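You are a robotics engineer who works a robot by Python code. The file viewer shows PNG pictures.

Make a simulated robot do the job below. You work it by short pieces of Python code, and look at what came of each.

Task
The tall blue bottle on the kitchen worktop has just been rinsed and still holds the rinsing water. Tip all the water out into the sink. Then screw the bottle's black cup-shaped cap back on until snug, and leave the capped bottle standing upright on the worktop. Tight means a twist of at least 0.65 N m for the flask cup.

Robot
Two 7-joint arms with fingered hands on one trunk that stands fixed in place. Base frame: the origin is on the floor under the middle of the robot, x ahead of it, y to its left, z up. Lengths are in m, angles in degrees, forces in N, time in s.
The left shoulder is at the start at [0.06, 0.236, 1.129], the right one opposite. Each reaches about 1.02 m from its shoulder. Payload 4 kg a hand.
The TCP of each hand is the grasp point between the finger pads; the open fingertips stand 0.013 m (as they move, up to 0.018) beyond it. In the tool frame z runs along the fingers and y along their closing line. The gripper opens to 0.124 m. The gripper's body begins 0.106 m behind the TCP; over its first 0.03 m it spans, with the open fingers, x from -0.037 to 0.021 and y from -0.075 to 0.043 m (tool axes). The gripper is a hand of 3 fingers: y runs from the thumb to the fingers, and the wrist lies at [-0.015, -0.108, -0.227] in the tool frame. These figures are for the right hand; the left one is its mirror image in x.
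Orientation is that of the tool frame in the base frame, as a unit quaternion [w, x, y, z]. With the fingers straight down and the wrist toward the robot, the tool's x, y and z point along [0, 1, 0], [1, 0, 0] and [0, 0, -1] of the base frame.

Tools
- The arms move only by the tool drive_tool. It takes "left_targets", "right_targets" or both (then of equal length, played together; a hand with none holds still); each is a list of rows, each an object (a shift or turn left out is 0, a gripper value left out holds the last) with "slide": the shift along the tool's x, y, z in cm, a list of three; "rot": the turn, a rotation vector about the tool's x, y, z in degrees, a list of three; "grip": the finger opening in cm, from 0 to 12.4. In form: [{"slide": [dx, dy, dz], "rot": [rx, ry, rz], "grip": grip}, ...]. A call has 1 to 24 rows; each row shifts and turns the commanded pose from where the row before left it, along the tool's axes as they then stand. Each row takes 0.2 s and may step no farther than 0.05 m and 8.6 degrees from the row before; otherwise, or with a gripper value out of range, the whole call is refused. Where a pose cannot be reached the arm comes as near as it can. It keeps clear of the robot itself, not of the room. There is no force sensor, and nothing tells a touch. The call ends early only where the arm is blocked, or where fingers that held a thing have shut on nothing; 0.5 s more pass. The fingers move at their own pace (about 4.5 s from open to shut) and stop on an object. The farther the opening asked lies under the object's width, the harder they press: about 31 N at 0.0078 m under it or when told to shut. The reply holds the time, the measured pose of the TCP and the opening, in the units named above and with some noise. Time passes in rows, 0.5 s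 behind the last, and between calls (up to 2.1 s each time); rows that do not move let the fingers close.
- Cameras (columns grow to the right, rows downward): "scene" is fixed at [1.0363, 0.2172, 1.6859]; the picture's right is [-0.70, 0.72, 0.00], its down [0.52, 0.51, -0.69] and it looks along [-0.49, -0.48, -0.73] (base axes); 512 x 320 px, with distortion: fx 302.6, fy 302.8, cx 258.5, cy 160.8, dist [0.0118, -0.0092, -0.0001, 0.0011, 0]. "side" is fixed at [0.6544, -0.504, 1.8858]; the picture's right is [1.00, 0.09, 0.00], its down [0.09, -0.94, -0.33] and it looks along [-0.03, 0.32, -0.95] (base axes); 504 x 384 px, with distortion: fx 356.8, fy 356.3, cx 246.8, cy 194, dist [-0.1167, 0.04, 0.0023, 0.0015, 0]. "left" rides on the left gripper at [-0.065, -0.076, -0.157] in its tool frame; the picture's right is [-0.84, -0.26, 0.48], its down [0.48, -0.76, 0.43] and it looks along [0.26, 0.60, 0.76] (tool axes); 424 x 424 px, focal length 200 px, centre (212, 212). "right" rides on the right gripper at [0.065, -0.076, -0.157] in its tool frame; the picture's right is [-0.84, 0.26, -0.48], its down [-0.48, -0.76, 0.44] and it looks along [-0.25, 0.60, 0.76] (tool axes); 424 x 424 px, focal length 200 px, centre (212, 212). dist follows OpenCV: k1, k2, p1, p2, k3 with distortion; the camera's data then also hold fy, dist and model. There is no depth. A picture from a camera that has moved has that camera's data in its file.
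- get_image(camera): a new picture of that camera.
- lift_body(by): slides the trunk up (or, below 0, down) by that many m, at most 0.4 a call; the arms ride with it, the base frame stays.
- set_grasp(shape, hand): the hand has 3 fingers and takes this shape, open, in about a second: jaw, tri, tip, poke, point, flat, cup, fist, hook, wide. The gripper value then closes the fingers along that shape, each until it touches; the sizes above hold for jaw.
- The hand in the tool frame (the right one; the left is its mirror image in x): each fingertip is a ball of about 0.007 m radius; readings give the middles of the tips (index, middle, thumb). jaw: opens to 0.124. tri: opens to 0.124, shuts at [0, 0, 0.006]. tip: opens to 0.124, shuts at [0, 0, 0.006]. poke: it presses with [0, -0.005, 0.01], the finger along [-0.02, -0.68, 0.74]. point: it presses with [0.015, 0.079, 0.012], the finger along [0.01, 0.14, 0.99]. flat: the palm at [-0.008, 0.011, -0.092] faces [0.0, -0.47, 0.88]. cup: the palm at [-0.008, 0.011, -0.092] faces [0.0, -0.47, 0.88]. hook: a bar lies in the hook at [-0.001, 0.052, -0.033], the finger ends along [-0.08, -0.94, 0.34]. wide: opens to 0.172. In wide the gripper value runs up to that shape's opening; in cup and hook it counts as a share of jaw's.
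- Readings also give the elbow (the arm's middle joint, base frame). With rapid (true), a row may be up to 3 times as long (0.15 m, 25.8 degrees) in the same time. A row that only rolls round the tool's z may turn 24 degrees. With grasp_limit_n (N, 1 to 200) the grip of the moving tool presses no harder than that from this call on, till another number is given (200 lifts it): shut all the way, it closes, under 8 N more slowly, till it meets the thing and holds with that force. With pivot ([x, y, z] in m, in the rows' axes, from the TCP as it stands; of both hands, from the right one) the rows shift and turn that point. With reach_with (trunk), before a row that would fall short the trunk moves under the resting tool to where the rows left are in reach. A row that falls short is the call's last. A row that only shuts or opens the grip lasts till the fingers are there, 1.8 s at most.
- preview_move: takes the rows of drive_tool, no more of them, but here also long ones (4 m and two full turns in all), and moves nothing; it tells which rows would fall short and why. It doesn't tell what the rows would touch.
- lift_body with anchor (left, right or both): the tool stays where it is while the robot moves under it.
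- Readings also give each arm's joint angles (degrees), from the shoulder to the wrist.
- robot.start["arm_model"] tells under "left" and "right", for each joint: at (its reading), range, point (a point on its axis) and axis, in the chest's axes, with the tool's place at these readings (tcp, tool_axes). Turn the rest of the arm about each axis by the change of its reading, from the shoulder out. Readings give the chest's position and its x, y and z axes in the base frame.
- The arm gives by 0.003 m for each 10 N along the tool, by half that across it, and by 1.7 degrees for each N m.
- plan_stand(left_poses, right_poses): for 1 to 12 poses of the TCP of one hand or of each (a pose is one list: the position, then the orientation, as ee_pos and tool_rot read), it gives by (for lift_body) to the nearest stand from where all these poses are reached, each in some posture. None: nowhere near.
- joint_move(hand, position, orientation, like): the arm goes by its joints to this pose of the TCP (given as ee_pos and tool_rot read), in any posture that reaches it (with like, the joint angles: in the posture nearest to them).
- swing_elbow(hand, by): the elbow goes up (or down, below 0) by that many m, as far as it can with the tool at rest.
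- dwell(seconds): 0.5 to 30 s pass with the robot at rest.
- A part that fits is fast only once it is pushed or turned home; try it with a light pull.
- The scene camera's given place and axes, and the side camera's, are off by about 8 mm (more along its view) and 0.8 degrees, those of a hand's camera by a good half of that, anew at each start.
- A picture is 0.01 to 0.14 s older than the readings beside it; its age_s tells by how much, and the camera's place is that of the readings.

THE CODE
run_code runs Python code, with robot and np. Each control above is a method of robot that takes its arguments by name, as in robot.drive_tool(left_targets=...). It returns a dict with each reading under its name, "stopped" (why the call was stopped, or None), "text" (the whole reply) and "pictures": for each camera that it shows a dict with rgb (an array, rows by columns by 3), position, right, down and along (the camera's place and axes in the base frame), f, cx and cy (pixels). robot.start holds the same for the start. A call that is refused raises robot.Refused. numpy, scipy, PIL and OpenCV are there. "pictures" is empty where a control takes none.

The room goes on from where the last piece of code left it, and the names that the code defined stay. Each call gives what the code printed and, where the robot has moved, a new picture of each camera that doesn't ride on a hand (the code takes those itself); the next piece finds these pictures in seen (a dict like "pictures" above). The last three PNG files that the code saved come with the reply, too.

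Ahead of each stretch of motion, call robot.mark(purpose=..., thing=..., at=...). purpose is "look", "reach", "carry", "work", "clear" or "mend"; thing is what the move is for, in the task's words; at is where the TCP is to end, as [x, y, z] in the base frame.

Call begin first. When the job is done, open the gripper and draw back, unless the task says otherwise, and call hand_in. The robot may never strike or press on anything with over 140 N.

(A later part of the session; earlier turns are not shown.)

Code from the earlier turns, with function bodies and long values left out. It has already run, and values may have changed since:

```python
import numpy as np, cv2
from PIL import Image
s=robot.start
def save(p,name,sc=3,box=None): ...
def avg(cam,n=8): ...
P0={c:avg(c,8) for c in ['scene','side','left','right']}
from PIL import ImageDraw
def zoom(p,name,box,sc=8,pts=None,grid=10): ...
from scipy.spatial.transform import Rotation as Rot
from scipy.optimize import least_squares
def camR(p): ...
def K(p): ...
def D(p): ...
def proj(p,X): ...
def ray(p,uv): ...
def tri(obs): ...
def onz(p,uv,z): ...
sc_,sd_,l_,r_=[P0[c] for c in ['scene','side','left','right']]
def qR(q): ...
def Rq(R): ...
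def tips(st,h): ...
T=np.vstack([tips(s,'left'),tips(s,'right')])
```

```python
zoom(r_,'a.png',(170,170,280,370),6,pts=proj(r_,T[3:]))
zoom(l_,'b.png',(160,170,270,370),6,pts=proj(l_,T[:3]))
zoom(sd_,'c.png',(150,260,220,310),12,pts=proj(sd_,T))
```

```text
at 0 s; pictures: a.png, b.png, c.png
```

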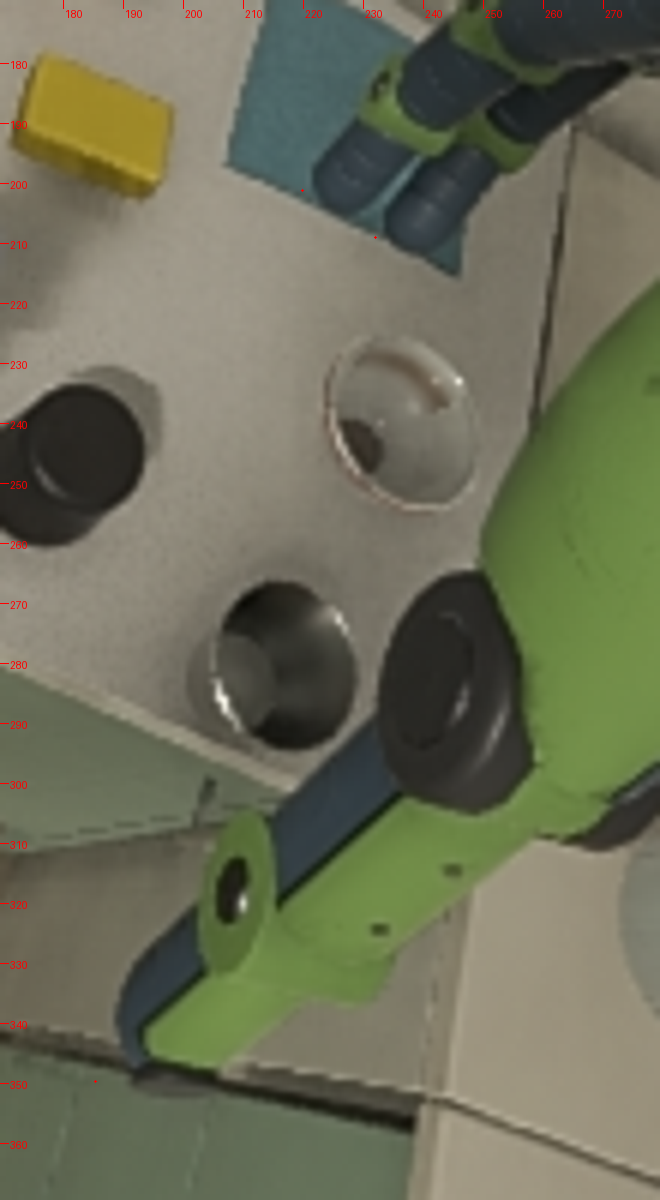

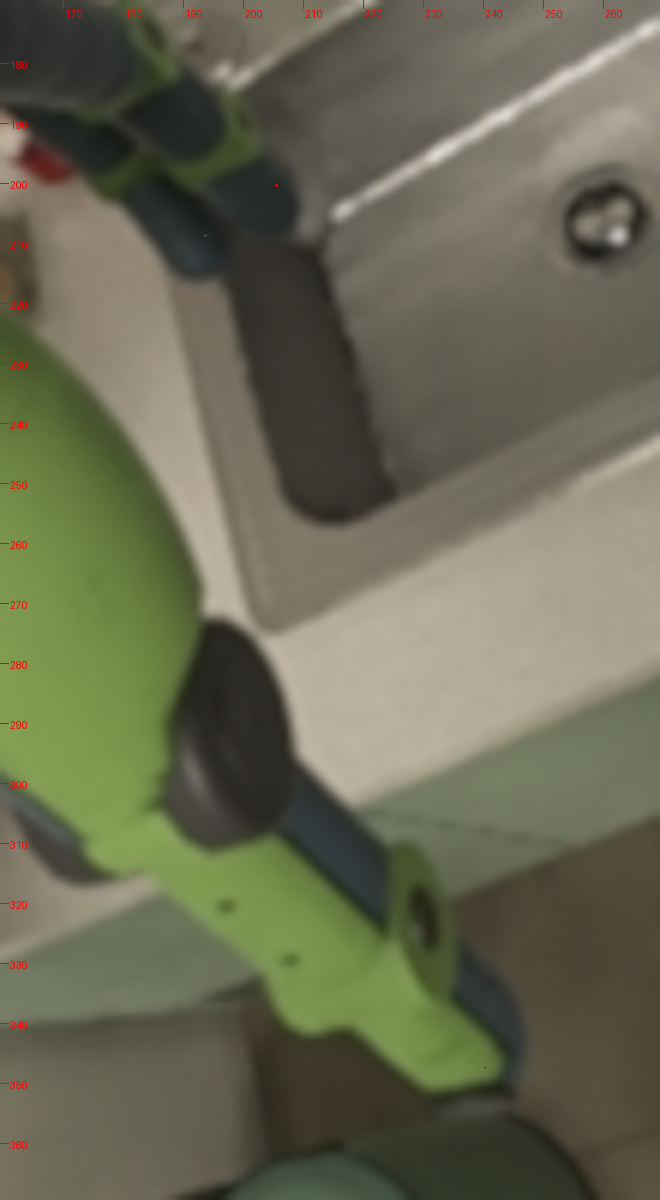

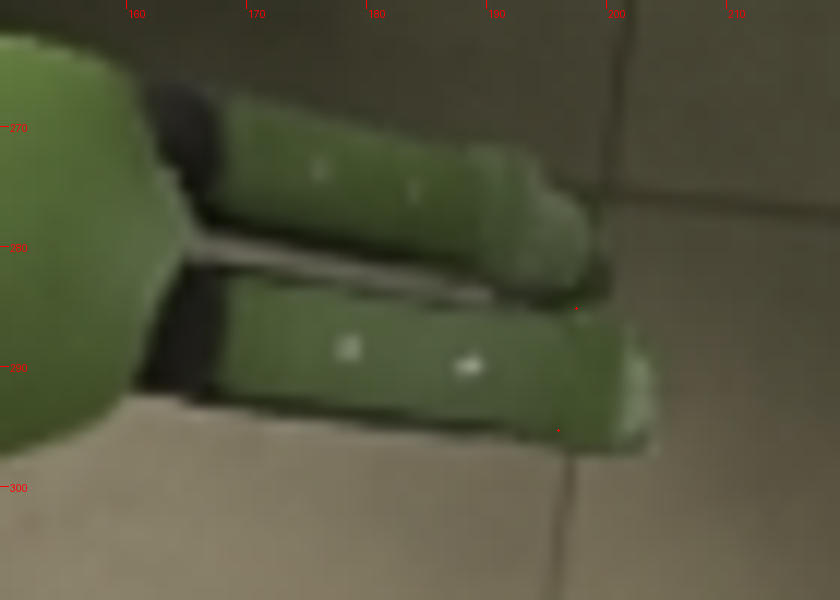

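```python
F={
'A':dict(scene=(115.2,199.5),side=(344.7,344.0),right=(207.2,196.8),left=(398.5,90.5)),
'B':dict(scene=(58.8,241.0),side=(413.2,341.7),right=(214.8,164.2),left=(348.5,72.3)),
'C':dict(scene=(83.5,171.5),right=(246.3,215.7)),
'D':dict(scene=(28.5,207.0),left=(401.2,32.5)),
's1':dict(scene=(135.7,191.0),side=(324.3,326.8),right=(196.2,199.5),left=(402.3,100)),
's2':dict(scene=(121.3,203.3),side=(346.7,324.8),right=(198.5,186.8),left=(382.7,94)),
's3':dict(scene=(140.5,217.8),side=(342,290.8),right=(176.5,178),left=(355.2,114.8)),
's4':dict(scene=(155,204.2),side=(320.2,292),right=(172.5,189.7),left=(373,121.5)),
'drain':dict(side=(330.7,185.3),right=(72,153),left=(260.5,206.3)),
'lemon':dict(side=(383.7,298),right=(190,159.3),left=(334.7,95.3)),
'nozzle':dict(side=(431.2,263.3),left=(302.2,34.5),scene=(66.2,217.5),right=(202.5,98.5)),
'lever':dict(side=(424.2,174.2),left=(228,116.7),right=(125.5,68.8)),
'mouth':dict(scene=(207.7,122.1),side=(237.4,265.5),right=(155.8,208.6)),
'cap':dict(scene=(180.7,153.0),side=(253.7,323.6),right=(183.2,244.4)),
}
TF=[('left',0,'scene',(333.8,142.8)),('left',1,'scene',(341,146.5)),('left',2,'scene',(373,113)),('right',0,'scene',(202.7,49.5)),('right',2,'scene',(237,31)),
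('left',0,'side',(238.3,69)),('left',2,'side',(177.2,61.3)),('right',0,'side',(196.7,281)),
('left',0,'left',(203.3,203.3)),('left',1,'left',(191.7,210.3)),('right',0,'right',(227.3,199.5)),('right',1,'right',(239.5,206)),
('left',2,'left',(237.5,343.5)),('right',2,'right',(198.2,339.5))]
cams=['scene','side','left','right']
def corr(p,c6):
    R=camR(p); q=dict(p); q['position']=np.array(p['position'])+R.T@c6[:3]
    R2=Rot.from_rotvec(c6[3:]).as_matrix()@R; q['right'],q['down'],q['along']=R2; return q
names=list(F)
X0=np.array([tri([(P0[c],uv) for c,uv in F[n].items()])[0] for n in names])
nom={'right':np.array([[0.008,0.069,0.005],[-0.009,0.069,0.005],[0,-0.069,0.002]])}; nom['left']=nom['right']*[-1,1,1]
def res(x):
    C=x[:24].reshape(4,6); off=x[24:30].reshape(2,3); X=x[30:].reshape(-1,3)
    Q={c:corr(P0[c],C[i]) for i,c in enumerate(cams)}; r=[]
    for n,Xi in zip(names,X):
        for c,uv in F[n].items(): r+=list((proj(Q[c],Xi)[0]-uv)/(0.4 if n in('mouth','cap','A','B','drain','lemon') else 0.7))
    for h,i,c,uv in TF:
        o=off[0 if i<2 else 1]*([1,1,1] if h=='right' else [-1,1,1])
        Xi=np.array(s[h+'_ee_pos'])+qR(s[h+'_tool_rot'])@(nom[h][i]+o)
        r+=list((proj(Q[c],Xi)[0]-uv)/0.8)
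    for i in range(4):
        k=1 if i<2 else .55
        r+=list(C[i,:3]/(np.array([.005,.005,.008])*k))+list(C[i,3:]/(np.radians(.5)*k))
    r+=list(off.ravel()/.003)
    z=X[:4,2]; r+=list((z-z.mean())/.002); z=X[4:8,2]; r+=list((z-z.mean())/.001)
    return np.array(r)
sol=least_squares(res,np.r_[np.zeros(30),X0.ravel()],x_scale=.01)
CC={c:sol.x[:24].reshape(4,6)[i] for i,c in enumerate(cams)}
print(sol.cost,len(sol.fun),len(sol.x)); 
for c in cams: print(c,CC[c][:3],np.degrees(CC[c][3:]))
print(sol.x[24:30])
cov=np.linalg.inv(sol.jac.T@sol.jac); sdv=np.sqrt(np.diag(cov))[30:].reshape(-1,3)
for n,X,e in zip(names,sol.x[30:].reshape(-1,3),sdv): print(n,X,e)
print(sol.fun.round(1))
Q0={c:corr(P0[c],CC[c]) for c in cams}
```

```text
25.096046599874203 160 72
scene [-0.0016  0.0006  0.0048] [0.6864 0.1971 0.5663]
side [ 0.0034  0.0064 -0.0039] [-0.0489 -0.1553  0.1905]
left [-0.0002 -0.0023 -0.0068] [-0.1776 -0.1656 -0.2996]
right [-0.0077  0.0016 -0.0054] [ 0.1305 -0.1689 -0.0792]
[-0.0019  0.0025  0.0001 -0.0013  0.0009 -0.0006]
A [ 0.9456 -0.5638  0.8201] [0.0036 0.0026 0.0047]
B [ 1.1446 -0.5435  0.8204] [0.0047 0.0027 0.0048]
C [ 0.9675 -0.7623  0.8213] [0.0044 0.0048 0.0051]
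D [ 1.1663 -0.7418  0.821 ] [0.0053 0.0046 0.0052]
s1 [ 0.8816 -0.5203  0.8486] [0.0034 0.0025 0.0043]
s2 [ 0.9421 -0.5102  0.8485] [0.0037 0.0025 0.0043]
s3 [ 0.9264 -0.4181  0.8483] [0.0036 0.0021 0.0043]
s4 [ 0.8657 -0.4277  0.849 ] [0.0033 0.002  0.0043]
drain [ 0.9285 -0.0234  0.6522] [0.0045 0.0025 0.0072]
lemon [ 1.0465 -0.43    0.8525] [0.0043 0.0021 0.0047]
nozzle [ 1.0758 -0.3621  1.079 ] [0.0038 0.0017 0.0032]
lever [ 1.1276 -0.0892  0.9728] [0.0053 0.0023 0.0048]
mouth [ 0.6297 -0.404   1.0733] [0.002  0.0012 0.0027]
cap [ 0.6817 -0.53    0.8806] [0.0025 0.0022 0.0042]
[ 0.2  0.1  0.3 -0.4 -0.2  0.8  0.  -0.7 -0.5 -0.4 -0.  -0.5  0.4  0.1  0.2  0.5  0.1  0.6  0.4  0.3 -0.1  0.1  0.2  0.2  0.5  0.1  1.3 -0.6  0.1
  0.5  0.7  0.  -0.1 -0.   0.1 -0.6  0.2  0.8 -0.1 -0.4 -0.4 -0.7 -0.  -0.4 -0.2 -0.5  0.2 -0.   0.  -0.   1.   0.1  0.3  0.6  0.1  1.2 -0.5  0.8
 -0.1 -0.1 -0.9 -0.2  0.1  0.1 -0.3 -0.1  0.1 -0.  -0.1  0.9 -0.3 -0.2  0.6  0.4  0.  -0.7 -0.3  0.6 -0.6  0.2  0.2 -0.4 -0.5 -0.1 -0.  -0.2 -0.2
  0.2  0.8  0.8 -0.6  0.   1.  -0.6  0.5 -0.3 -0.   0.  -0.8  0.1 -0.3 -0.6  0.2  0.   0.5 -0.2  0.3 -0.6 -1.   1.3  0.2 -0.3 -0.1 -0.1 -0.5 -0.6
 -0.9  0.3 -0.1  0.  -0.2  0.2 -0.3  0.1  0.6  1.4  0.4  1.1  0.7  1.3 -0.5 -0.1 -0.3  0.4 -0.1 -0.8 -1.5 -0.6 -0.6 -1.1 -2.8  0.6 -1.2  0.5 -0.6
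 -0.3 -0.6  0.8  0.  -0.4  0.3 -0.2 -0.3 -0.2  0.3  0.2 -0.  -0.1 -0.3  0.4]
at 0 s; pictures: none, as the robot has not moved
```

```python
def ring(c,r,n=60,R=np.eye(3)):
    a=np.linspace(0,2*np.pi,n,endpoint=False); return np.array(c)+np.c_[r*np.cos(a),r*np.sin(a),0*a]@R.T
B=np.array([.6297,-.404]);Cp=np.array([.6817,-.530])
M=np.vstack([ring([*B,1.0733],.025),ring([*B,1.02],.025),ring([*B,1.008],.0365),ring([*B,.821],.0365),ring([*Cp,.8806],.033),ring([*Cp,.819],.0365)])
zoom(sc_,'a.png',(150,105,250,195),10,pts=proj(Q0['scene'],M))
zoom(sd_,'b.png',(200,245,300,345),10,pts=proj(Q0['side'],M))
zoom(r_,'c.png',(110,185,210,275),10,pts=proj(Q0['right'],M))
for n,uv in dict(sinkNR=(275.5,231),sinkFR=(388,240),sinkFL=(383,111),sinkNL=(283,102),edge1=(229,250),edge2=(219,344),edge3=(248,90),cupc=(227.5,376),spray=(395,291),tin=(276,65),soap=(391,92)).items(): print(n,onz(Q0['side'],uv,.82))
print('spout',tri([(Q0['scene'],(210.5,289)),(Q0['side'],(364,138)),(Q0['right'],(68,59))]))
print('cup rim',tri([(Q0['scene'],(171.5,128.2)),(Q0['side'],(227.5,376)),(Q0['right'],(216.8,280.3))]))
print('bowl rim',tri([(Q0['scene'],(127.7,146.5)),(Q0['right'],(236.3,240))]))
```

```text
sinkNR [ 0.7259 -0.2551  0.82  ]
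sinkFR [ 1.075  -0.2513  0.82  ]
sinkFL [1.0759 0.2122 0.82  ]
sinkNL [0.7207 0.209  0.82  ]
edge1 [ 0.5908 -0.3271  0.82  ]
edge2 [ 0.5917 -0.5958  0.82  ]
edge3 [0.5936 0.2471 0.82  ]
cupc [ 0.6245 -0.6774  0.82  ]
spray [ 1.0932 -0.4044  0.82  ]
tin [0.6857 0.3685 0.82  ]
soap [1.1099 0.2976 0.82  ]
spout (array([ 0.9377, -0.0225,  1.0216]), [array([-0.2,  0.5]), array([-0.5,  1.1]), array([-0.9, -1.4])])
cup rim (array([ 0.6259, -0.6687,  0.8809]), [array([0.5, 0.2]), array([-0.2,  0.3]), array([ 0.4, -0.5])])
bowl rim (array([ 0.7977, -0.7124,  0.8688]), [array([0.3, 0.2]), array([ 0.4, -0.1])])
at 0 s; pictures: a.png, b.png, c.png
```

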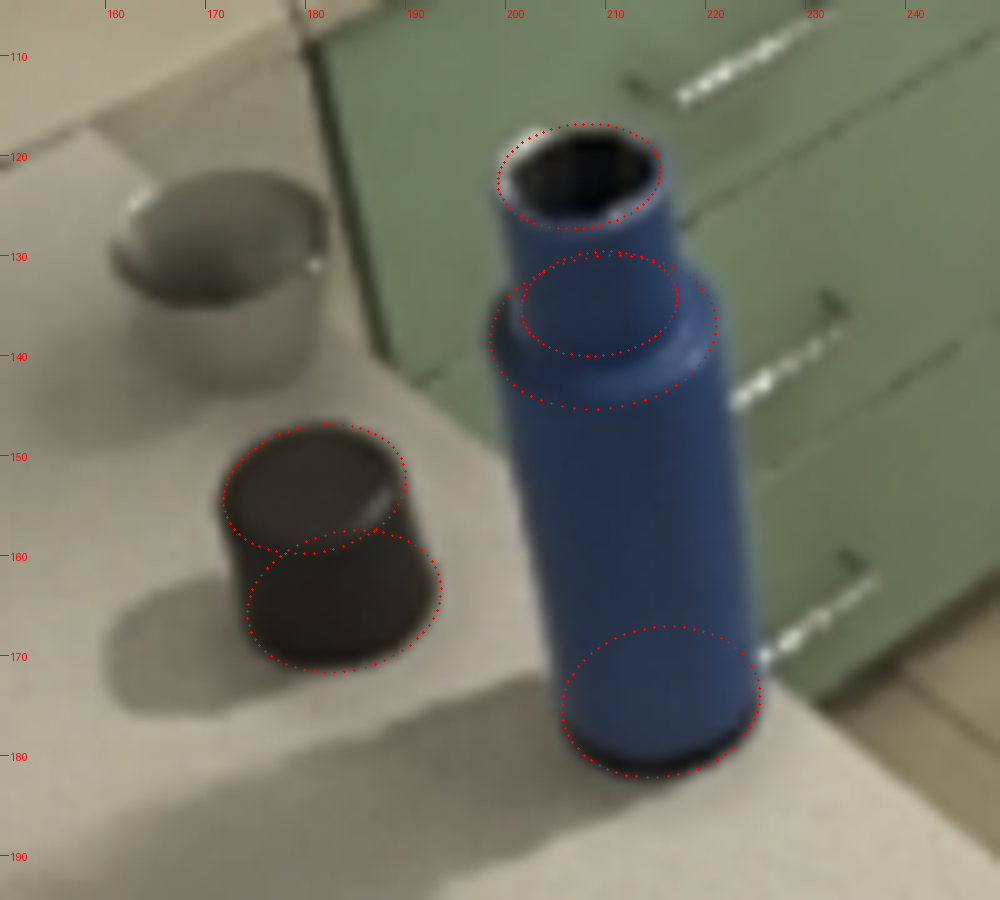

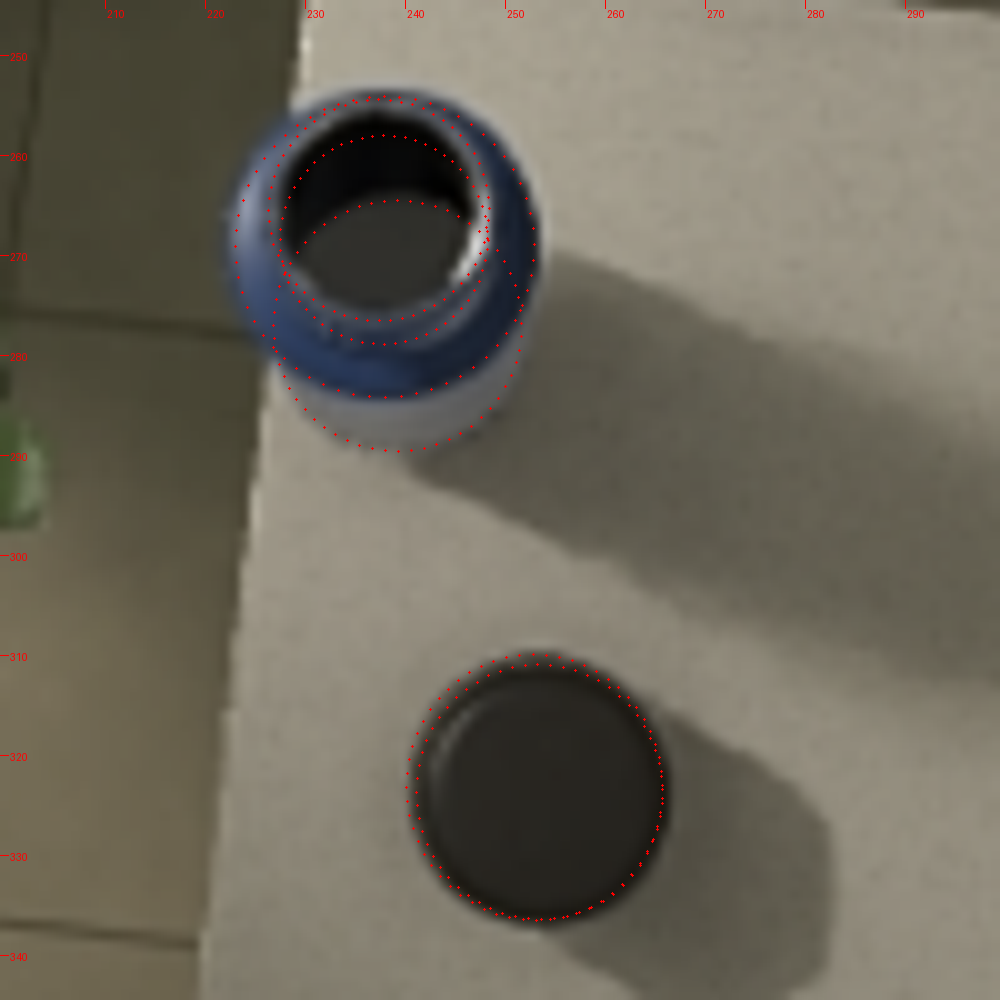

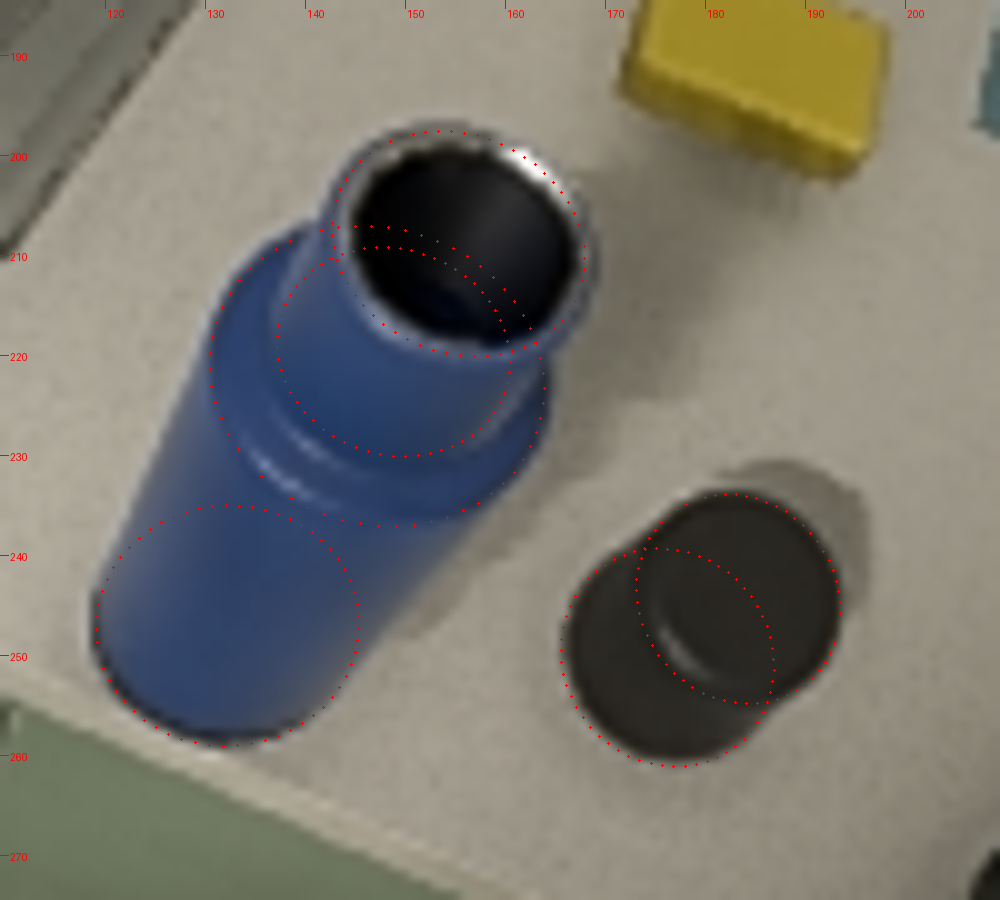

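```python
Rl=qR(s['left_tool_rot']);pl=np.array(s['left_ee_pos'])
for n,a,b in [('tIP',(179.1,57.25),(230,322.5)),('tMCP',(183.2,46.7),(197,292)),('tbase',(189.5,28.9),(127,228)),('DIP',(238.5,65.4),(199.5,191)),('PIP',(235.5,56),(183.5,176)),('MCP',(220.4,36.4),(150,170))]:
    X,e=tri([(Q0['side'],a),(Q0['left'],b)]); print(n,Rl.T@(X-pl),e)
def ortho(p,pos,R,x0,name,circ=None):
    ys=np.arange(-.12,.12,.0004);zs=np.arange(-.16,.05,.0004)
    Y,Z=np.meshgrid(ys,zs); X=pos+np.c_[np.full(Y.size,x0),Y.ravel(),Z.ravel()]@R.T
    uv=proj(p,X).reshape(*Y.shape,2).astype(np.float32)
    im=cv2.remap(p['rgb'],uv[...,0],uv[...,1],cv2.INTER_CUBIC)
    for v in np.arange(-.12,.121,.02):
        c=int((v+.12)/.0004); cv2.line(im,(c,0),(c,600),(255,0,0) if abs(v)<1e-6 else (120,120,120),1)
    for v in np.arange(-.16,.051,.02):
        c=int((v+.16)/.0004); cv2.line(im,(0,c),(600,c),(255,0,0) if abs(v)<1e-6 else (120,120,120),1)
    if circ: cv2.circle(im,(int((circ[0]+.12)/.0004),int((circ[1]+.16)/.0004)),int(circ[2]/.0004),(0,0,255),1)
    return im
Image.fromarray(np.hstack([ortho(Q0['side'],pl,Rl,-.008,'',(0,-.02,.0375)),ortho(Q0['left'],pl,Rl,-.008,'',(0,-.02,.0375))])).save('a.png')
AM=s['arm_model']
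def fk(h,q,chest=np.array(s['chest position']),full=False):
    m=AM[h];R=np.eye(3);t=np.zeros(3);pts=[];ax=[]
    for i in range(7):
        p=np.array(m['point'][i]);a=np.array(m['axis'][i]);a/=np.linalg.norm(a)
        pts.append(R@p+t);ax.append(R@a)
        Ri=Rot.from_rotvec(a*np.radians(q[i]-m['at'][i])).as_matrix()
        t=t+R@(p-Ri@p);R=R@Ri
    CA=np.array(s['chest axes']).T
    P=CA@(R@np.array(m['tcp'])+t)+chest;RR=CA@R@np.array(m['tool_axes']).T
    if full: return P,RR,np.array(pts)@CA.T+chest,np.array(ax)@CA.T
    return P,RR
print(fk('left',s['left_joint angles']),fk('right',s['right_joint angles']))
```

```text
tIP [-0.0094 -0.0577 -0.0248] [array([ 0.1, -0.2]), array([0.7, 0.3])]
tMCP [-0.0109 -0.0427 -0.061 ] [array([ 0.1, -0.3]), array([1. , 0.1])]
tbase [-0.012  -0.0222 -0.1122] [array([0. , 0.3]), array([-1.6,  0.2])]
DIP [-0.013   0.0721 -0.0146] [array([-0.1,  0.1]), array([-0.3, -0. ])]
PIP [-0.015   0.0667 -0.0473] [array([ 0. , -0.1]), array([0.1, 0. ])]
MCP [-0.0104  0.0368 -0.0929] [array([-0.1,  1.2]), array([-3.6, -0.1])]
(array([0.5192, 0.012 , 1.2432]), array([[ 0.0009,  1.    ,  0.001 ],
       [ 1.    , -0.0009, -0.0009],
       [-0.0009,  0.001 , -1.    ]])) (array([ 0.4956, -0.47  ,  1.2734]), array([[-0.0003,  1.    , -0.0003],
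       [ 1.    ,  0.0003, -0.0009],
       [-0.0009, -0.0003, -1.    ]]))
at 0 s; pictures: a.png
```

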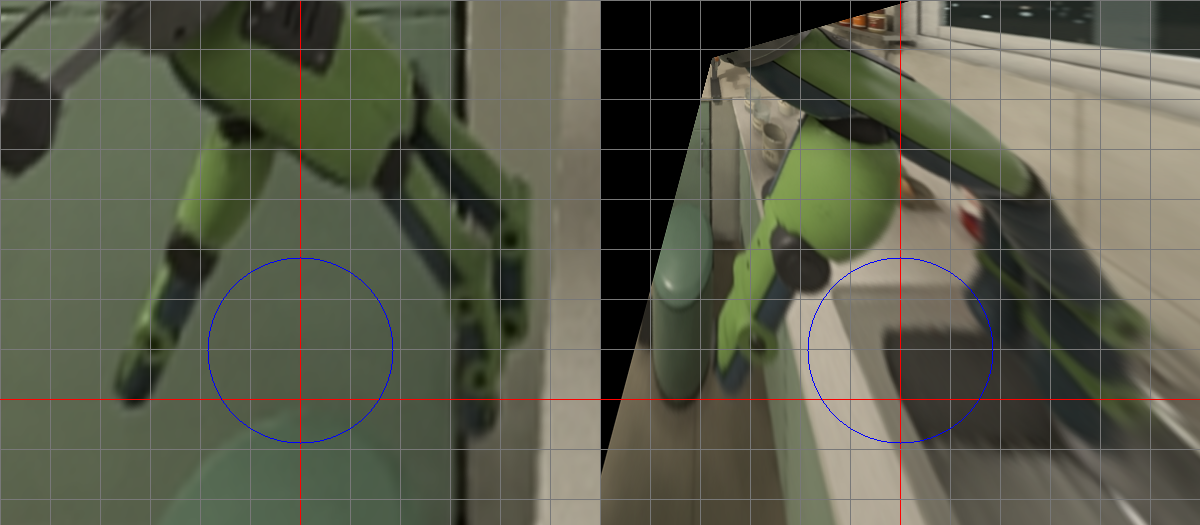

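```python
def ik(h,P,R,q0,w=0.003,chest=np.array(s['chest position'])):
    rg=np.array(AM[h]['range']); q0=np.clip(q0,rg[:,0]+.01,rg[:,1]-.01)
    def f(q):
        p,r=fk(h,q,chest); return np.r_[(p-P)*10,Rot.from_matrix(r@R.T).as_rotvec()*3,w*np.radians(q-q0)]
    so=least_squares(f,q0,bounds=(rg[:,0],rg[:,1])); return so.x,np.linalg.norm(so.fun[:6])
def Rside(a):
    a=np.radians(a); return np.array([[0,0,-1],[-np.sin(a),np.cos(a),0],[np.cos(a),np.sin(a),0]],float).T
def Rax(ax,deg): ax=np.array(ax,float); return Rot.from_rotvec(ax/np.linalg.norm(ax)*np.radians(deg)).as_matrix()
def rows_from(p,R,poses,grips=None):
    rows=[]
    for i,(p2,R2) in enumerate(poses):
        r={'slide':[float(v) for v in R.T@(np.array(p2)-p)*100],'rot':[float(v) for v in np.degrees(Rot.from_matrix(R.T@R2).as_rotvec())]}
        if grips is not None and grips[i] is not None: r['grip']=float(grips[i])
        rows.append(r);p=np.array(p2);R=R2
    return rows
Rdown=np.array([[0,1,0],[1,0,0],[0,0,-1.]]).T
cmd={h:(np.array(s[h+'_ee_pos']),Rdown.copy()) for h in('left','right')}
bt=np.array([0,.004,-.016]) # bottle axis in the tool frame
for a in (-70,-55):
  Rg=Rside(a); pg=np.array([*B,.935])-Rg@bt
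  for sg in (1,-1):
    q=np.array(s['left_joint angles']); poses=[(pg-.1*Rg[:,2],Rg),(pg,Rg),(pg+[0,0,.05],Rg)]
    ap=-45; ax=[np.cos(np.radians(ap+37)),np.sin(np.radians(ap+37)),0]
    for t in (0,45,90,130,165):
        R=Rax(ax,sg*t)@Rside(ap); c=np.array([.80,.03 if sg>0 else -.2,.985+.04*t/165]); poses.append((c-R@bt,R))
    print(a,sg)
    for p,R in poses:
        q,e=ik('left',p,R,q); f=fk('left',q,full=True); print(q.round(0),round(e,3),f[2][3],f[2][5])
    print(robot.preview_move(left_targets=rows_from(*cmd['left'],poses))['text'])
```

```text
-70 1
[-35.  79.   4.  97.   5. -76.  68.] 0.0 [0.3832 0.032  1.2441] [ 0.4186 -0.1501  0.9199]
[-39.  87.   7.  76.  10. -64.  63.] 0.0 [ 0.366  -0.0108  1.1983] [ 0.4528 -0.2441  0.9199]
[-40.  81.   8.  80.  12. -62.  62.] 0.0 [ 0.3624 -0.0006  1.2383] [ 0.4528 -0.2441  0.9699]
[-14.  63.  -7. 100.   3. -70.  75.] 0.0 [0.4221 0.2082 1.2944] [0.5721 0.1002 0.9699]
[-28.  61. -23. 102.   8. -66.  42.] 0.0 [0.3899 0.1456 1.3347] [0.5721 0.0998 1.0119]
[-43.  64. -40. 103.  13. -60.  10.] 0.0 [0.348  0.0638 1.3453] [0.569  0.0777 1.0445]
[-55.  74. -54. 102.  18. -54. -16.] 0.0 [ 0.306  -0.0174  1.3154] [0.5651 0.0502 1.0551]
[-63.  86. -65. 101.  21. -49. -36.] 0.0 [ 0.2709 -0.0786  1.2558] [0.5623 0.0306 1.0493]
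every row is in reach
left fingertips at the last pose, as now bent (base frame): [[0.848, -0.016, 1.027], [0.849, -0.012, 1.044], [0.779, 0.101, 1.007]]
-70 -1
[-35.  79.   4.  97.   5. -76.  68.] 0.0 [0.3832 0.032  1.2441] [ 0.4186 -0.1501  0.9199]
[-39.  87.   7.  76.  10. -64.  63.] 0.0 [ 0.366  -0.0108  1.1983] [ 0.4528 -0.2441  0.9199]
[-40.  81.   8.  80.  12. -62.  62.] 0.0 [ 0.3624 -0.0006  1.2383] [ 0.4528 -0.2441  0.9699]
[-28.  78.   2.  77.  23. -65.  58.] 0.0 [0.4097 0.0761 1.2358] [ 0.5721 -0.1298  0.9699]
[-20.  82.  17.  74.  16. -68.  93.] 0.0 [0.4298 0.1017 1.1953] [ 0.5691 -0.1513  0.9585]
[-15.  87.  31.  70.  10. -70. 125.] 0.0 [0.439  0.1148 1.1575] [ 0.5648 -0.1821  0.969 ]
[-11.  91.  45.  69.   4. -70. 154.] 0.0 [0.4431 0.1249 1.1318] [ 0.5619 -0.2027  0.9972]
[ -5.  99.  66.  69.  -8. -70. 172.] 0.0 [0.4446 0.1446 1.0759] [ 0.5612 -0.2072  1.0297]
every row is in reach
left fingertips at the last pose, as now bent (base frame): [[0.849, -0.242, 1.007], [0.848, -0.247, 1.023], [0.779, -0.129, 1.043]]
-55 1
[-53.  82.  -4.  95.  35. -79.  72.] 0.0 [ 0.3029 -0.0554  1.2535] [ 0.3601 -0.2134  0.9199]
[-52.  90.  -3.  70.  38. -67.  61.] 0.0 [ 0.3053 -0.0716  1.1971] [ 0.4175 -0.2953  0.9199]
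[-53.  84.  -3.  74.  39. -65.  60.] 0.0 [ 0.3019 -0.0624  1.238 ] [ 0.4175 -0.2953  0.9699]
[-23.  65. -19. 100.   7. -69.  86.] 0.0 [0.41   0.1537 1.3021] [0.5721 0.1002 0.9699]
[-38.  66. -36. 102.  11. -64.  54.] 0.0 [0.3716 0.0838 1.3267] [0.5721 0.0998 1.0119]
[-52.  74. -54. 103.  15. -57.  25.] 0.0 [ 0.3218 -0.003   1.3127] [0.569  0.0777 1.0445]
[-62.  86. -67. 102.  18. -50.   2.] 0.0 [ 0.2757 -0.0756  1.2549] [0.5651 0.0502 1.0551]
[-68. 100. -78. 101.  18. -43. -15.] 0.0 [ 0.2427 -0.1161  1.175 ] [0.5623 0.0306 1.0493]
every row is in reach
left fingertips at the last pose, as now bent (base frame): [[0.848, -0.016, 1.027], [0.849, -0.012, 1.044], [0.779, 0.101, 1.007]]
-55 -1
[-53.  82.  -4.  95.  35. -79.  72.] 0.0 [ 0.3029 -0.0554  1.2535] [ 0.3601 -0.2134  0.9199]
[-52.  90.  -3.  70.  38. -67.  61.] 0.0 [ 0.3053 -0.0716  1.1971] [ 0.4175 -0.2953  0.9199]
[-53.  84.  -3.  74.  39. -65.  60.] 0.0 [ 0.3019 -0.0624  1.238 ] [ 0.4175 -0.2953  0.9699]
[-37.  79. -11.  77.  30. -61.  68.] 0.0 [0.3821 0.0323 1.2476] [ 0.5721 -0.1298  0.9699]
[-29.  81.   3.  74.  24. -65. 102.] 0.0 [0.4072 0.0612 1.2195] [ 0.5691 -0.1513  0.9585]
[-23.  84.  17.  70.  19. -67. 135.] 0.0 [0.422  0.0807 1.1927] [ 0.5648 -0.1821  0.969 ]
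[-18.  86.  31.  69.  14. -69. 164.] 0.0 [0.4316 0.0984 1.1758] [ 0.5619 -0.2027  0.9972]
[ -5.  99.  66.  69.  -8. -70. 172.] 0.0 [0.4446 0.1446 1.0759] [ 0.5612 -0.2072  1.0297]
every row is in reach
left fingertips at the last pose, as now bent (base frame): [[0.849, -0.242, 1.007], [0.848, -0.247, 1.023], [0.779, -0.129, 1.043]]
at 0 s; pictures: scene, side
```

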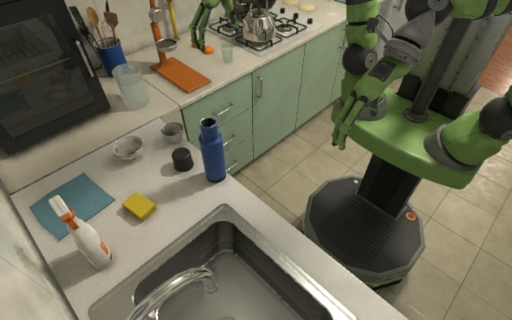

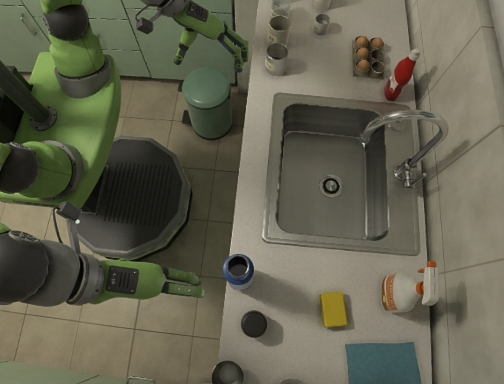

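```python
a=-70;Rg=Rside(a); pg=np.array([*B,.935])-Rg@bt
ppre=pg-.095*Rg[:,2]+[0,0,.01]
q0=np.array(s['left_joint angles']);q1,e=ik('left',ppre,Rg,q0);print(q1,e,ppre,pg)
for u in np.linspace(0,1,11):
    P,R,pts,ax=fk('left',q0+(q1-q0)*u,full=True); print(P,P+R@[0,.08,.01],P+R@[0,-.075,.01],pts[3],pts[5])
print(robot.preview_move(left_targets=rows_from(*cmd['left'],[(ppre,Rg)])))
```

```text
[-36.2273  77.9473   3.8541  97.1596   6.4631 -74.734   68.602 ] 1.2458995223386175e-05 [ 0.5989 -0.3311  0.945 ] [ 0.6314 -0.4204  0.935 ]
[0.5192 0.012  1.2432] [0.5992 0.0119 1.2333] [0.4442 0.0121 1.2332] [0.1462 0.2862 1.5159] [0.4115 0.0274 1.4699]
[ 0.5313 -0.0689  1.2053] [ 0.6106 -0.0781  1.1944] [ 0.4564 -0.0634  1.1965] [0.1774 0.253  1.5105] [ 0.4321 -0.0074  1.428 ]
[ 0.5374 -0.1439  1.1708] [ 0.6157 -0.16    1.16  ] [ 0.4627 -0.1352  1.1628] [0.208  0.2205 1.4997] [ 0.4493 -0.039   1.3816]
[ 0.5409 -0.2107  1.1404] [ 0.6183 -0.2311  1.1305] [ 0.4663 -0.201   1.1328] [0.2377 0.1893 1.4836] [ 0.4627 -0.067   1.3313]
[ 0.5447 -0.2673  1.1136] [ 0.6218 -0.2894  1.1053] [ 0.4699 -0.2587  1.1065] [0.2659 0.1595 1.4626] [ 0.4718 -0.0913  1.2777]
[ 0.5508 -0.3119  1.089 ] [ 0.6283 -0.3332  1.0827] [ 0.4756 -0.3068  1.0826] [0.2921 0.1317 1.4368] [ 0.4762 -0.1117  1.2215]
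[ 0.56   -0.3435  1.0649] [ 0.6385 -0.3611  1.0603] [ 0.4845 -0.3437  1.0595] [0.3158 0.106  1.4067] [ 0.4757 -0.1282  1.1635]
[ 0.5717 -0.3611  1.0393] [ 0.6515 -0.3726  1.0363] [ 0.4965 -0.3683  1.0353] [0.3367 0.0827 1.3727] [ 0.4699 -0.1407  1.1046]
[ 0.5841 -0.3644  1.011 ] [ 0.6646 -0.3677  1.009 ] [ 0.5101 -0.3802  1.0086] [0.3542 0.062  1.3352] [ 0.4588 -0.1492  1.0455]
[ 0.5942 -0.354   0.9793] [ 0.6746 -0.3473  0.9783] [ 0.5229 -0.3792  0.9784] [0.3681 0.044  1.2949] [ 0.4423 -0.1539  0.987 ]
[ 0.5989 -0.3311  0.945 ] [ 0.6775 -0.3132  0.945 ] [ 0.5319 -0.3662  0.945 ] [0.3781 0.0289 1.2524] [ 0.4203 -0.1548  0.9299]
{'stopped': None, 'text': 'every row is in reach\nleft fingertips at the last pose, as now bent (base frame): [[0.664, -0.311, 0.953], [0.664, -0.311, 0.936], [0.533, -0.355, 0.945]]', 'every row is in reach': '', 'left fingertips at the last pose, as now bent (base frame)': [[0.664, -0.311, 0.953], [0.664, -0.311, 0.936], [0.533, -0.355, 0.945]], 'pictures': {}}
at 0 s; pictures: scene, side
```

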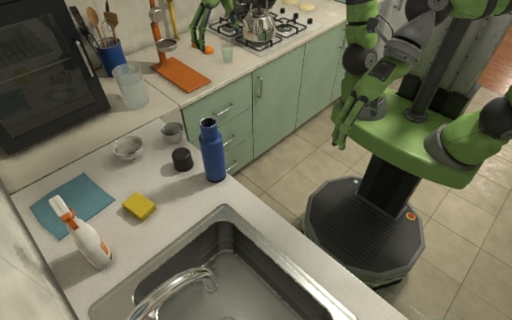

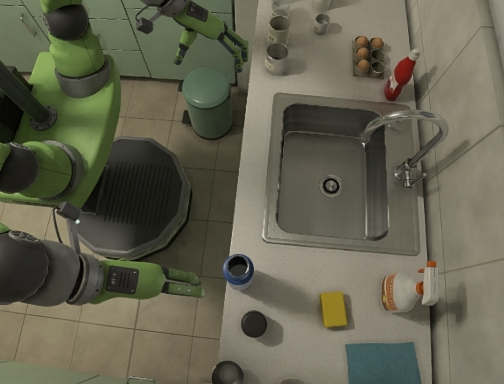

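```python
def slerp(R0,R1,u): return R0@Rot.from_rotvec(Rot.from_matrix(R0.T@R1).as_rotvec()*u).as_matrix()
def ease(n,a=.25,b=.25):
    t=(np.arange(n)+.5)/n; v=np.minimum(1,np.minimum(t/a if a else 1,(1-t)/b if b else 1)); return np.cumsum(v*np.ones(n))/np.sum(v*np.ones(n))
def bez(P,u):
    P=[np.array(p,float) for p in P]
    while len(P)>1: P=[P[i]*(1-u)+P[i+1]*u for i in range(len(P)-1)]
    return P[0]
last=s
def report(r,hs=('left','right')):
    print('t',r['time'],'stopped',r['stopped'],'chest',r['chest position'])
    for h in hs:
        p=np.array(r[h+'_ee_pos']);R=qR(r[h+'_tool_rot'])
        print(h,p,'dp mm',((p-cmd[h][0])*1000).round(1),'dR',np.degrees(Rot.from_matrix(R@cmd[h][1].T).as_rotvec()).round(2),'open',r[h+'_opening'],'q',r[h+'_joint angles'],'tips',r[h+'_fingertips'])
def mx(rows): return round(max(np.linalg.norm(r['slide']) for r in rows),2),round(max(np.linalg.norm(r['rot']) for r in rows),2)
def go(left=None,right=None,lg=None,rg=None,**kw):
    global last
    a={}
    if left: a['left_targets']=rows_from(*cmd['left'],left,lg)
    if right: a['right_targets']=rows_from(*cmd['right'],right,rg)
    r=robot.drive_tool(**a,**kw)
    if left: cmd['left']=(np.array(left[-1][0]),left[-1][1])
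    if right: cmd['right']=(np.array(right[-1][0]),right[-1][1])
    last=r; report(r)
    if r['stopped']: print(r['text'])
    return r
p0,R0=cmd['left']
path=[(bez([p0,ppre-.12*Rg[:,2]+[0,0,.07],ppre],u),slerp(R0,Rg,u)) for u in ease(17)]
print(mx(rows_from(p0,R0,path)))
rest=[(pg,Rg),(pg+[0,0,.05],Rg)]
ap=-45; ax=[np.cos(np.radians(ap+37)),np.sin(np.radians(ap+37)),0]
for t in (0,45,90,130,165):
    R=Rax(ax,t)@Rside(ap); c=np.array([.80,.03,.985+.04*t/165]); rest.append((c-R@bt,R))
pv=robot.preview_move(left_targets=rows_from(p0,R0,path+rest))['text'];print(pv)
if pv.startswith('every'):
    robot.mark(purpose='reach',thing='tall blue bottle',at=[float(v) for v in pg])
    r=go(left=path); print(r['pictures'].keys())
    P1={c:corr(avg(c,6),CC[c]) for c in cams}; s1=r
    M=np.vstack([ring([*B,1.0733],.0265),ring([*B,1.02],.0265),ring([*B,1.008],.0375),ring([*B,.821],.0375),ring([*Cp,.8806],.033),ring([*Cp,.82],.036)])
    zoom(P1['left'],'a.png',(0,0,424,424),3,pts=proj(P1['left'],M),grid=20)
```

```text
(np.float64(4.54), np.float64(7.19))
every row is in reach
left fingertips at the last pose, as now bent (base frame): [[0.848, -0.016, 1.027], [0.849, -0.012, 1.044], [0.779, 0.102, 1.007]]
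t 6.0 stopped None chest [0.0018, -0.0023, 1.1281]
left [ 0.5984 -0.3306  0.9442] dp mm [-0.5  0.5 -0.8] dR [-0.09  0.16 -0.26] open 0.1237 q [-66.6, 84.8, -30.7, 98.2, 22.5, -66.7, 102.6] tips [[-0.0079, 0.07, 0.0057], [0.0089, 0.0685, 0.0057], [0.0004, -0.0694, 0.0023]]
right [ 0.4973 -0.4708  1.2722] dp mm [-0.1  0.1 -0.2] dR [0.08 0.08 0.  ] open 0.1238 q [19.4, -9.5, 1.4, 100.0, -5.5, 48.5, -22.6] tips [[0.0075, 0.0691, 0.0044], [-0.0095, 0.0687, 0.0047], [-0.0005, -0.0697, 0.0012]]
dict_keys([])
at 6 s; pictures: scene, side, a.png
```

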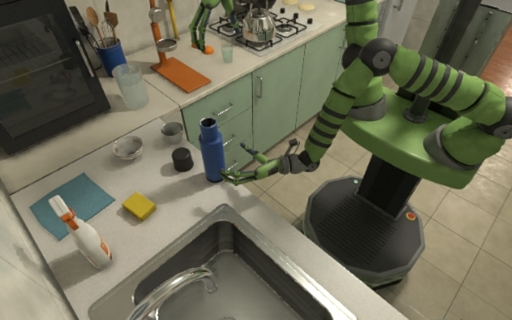

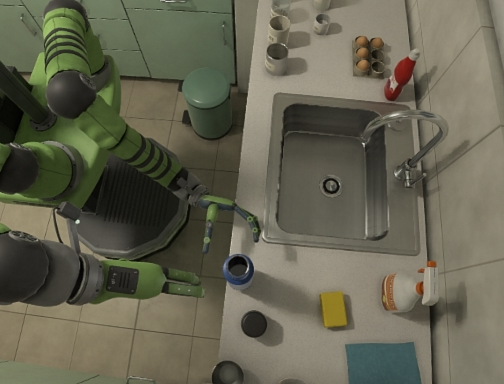

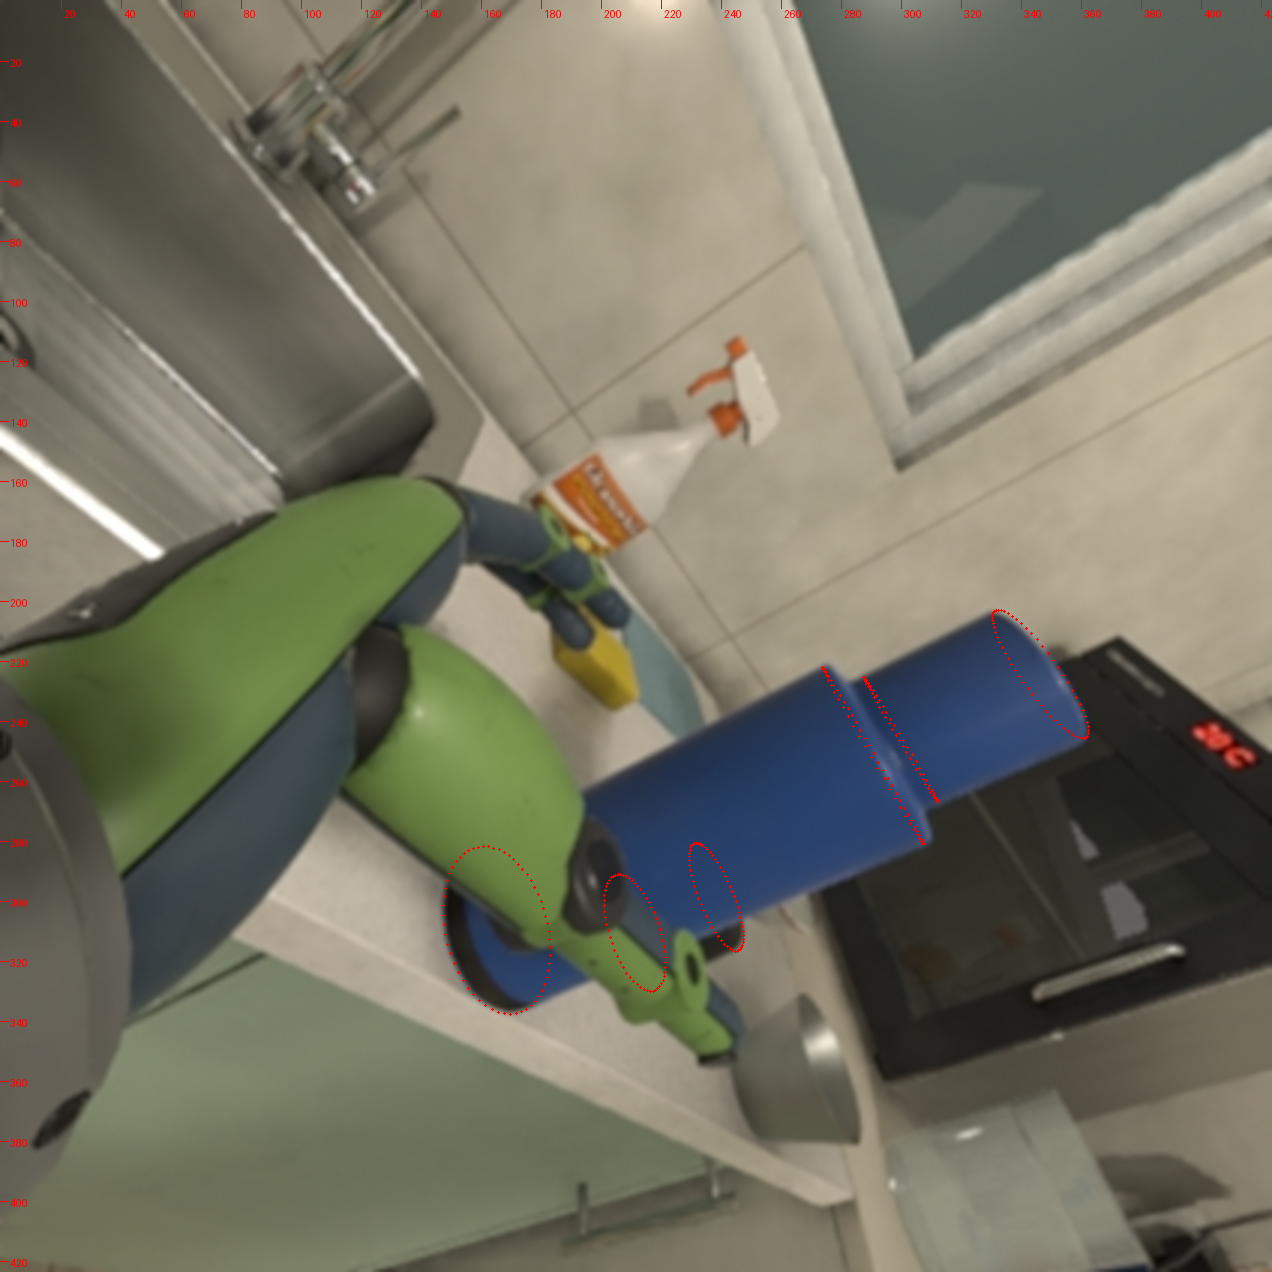

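```python
p0,R0=cmd['left']
path=[(p0+(pg-p0)*u,Rg) for u in ease(6,.2,.5)]
gr=[12.4,12.4,12,11.5,11,10.5]
robot.mark(purpose='reach',thing='tall blue bottle',at=[float(v) for v in pg])
r=go(left=path+[(pg,Rg)],lg=gr+[0])
P2={c:corr(avg(c,6),CC[c]) for c in cams}; s2=r
zoom(P2['left'],'a.png',(0,0,424,424),3,pts=proj(P2['left'],M),grid=20)
zoom(P2['side'],'b.png',(180,200,300,310),9,pts=proj(P2['side'],M))
zoom(P2['right'],'c.png',(60,170,210,300),7,pts=proj(P2['right'],M))
```

```text
t 9.3 stopped None chest [0.0008, -0.0029, 1.1292]
left [ 0.6291 -0.4183  0.9344] dp mm [-2.3  2.1 -0.6] dR [-0.09  0.16 -0.26] open 0.0861 q [-64.5, 91.7, -29.0, 77.3, 28.3, -54.9, 94.0] tips [[-0.0078, 0.046, 0.0055], [0.0085, 0.0474, 0.0063], [0.0014, -0.043, 0.0075]]
right [ 0.4972 -0.4709  1.2722] dp mm [-0.2  0.  -0.2] dR [0.08 0.08 0.  ] open 0.1238 q [19.4, -9.5, 1.4, 100.1, -5.5, 48.4, -22.6] tips [[0.0075, 0.0691, 0.0044], [-0.0095, 0.0687, 0.0047], [-0.0005, -0.0697, 0.0012]]
at 9 s; pictures: scene, side, a.png, b.png, c.png
```

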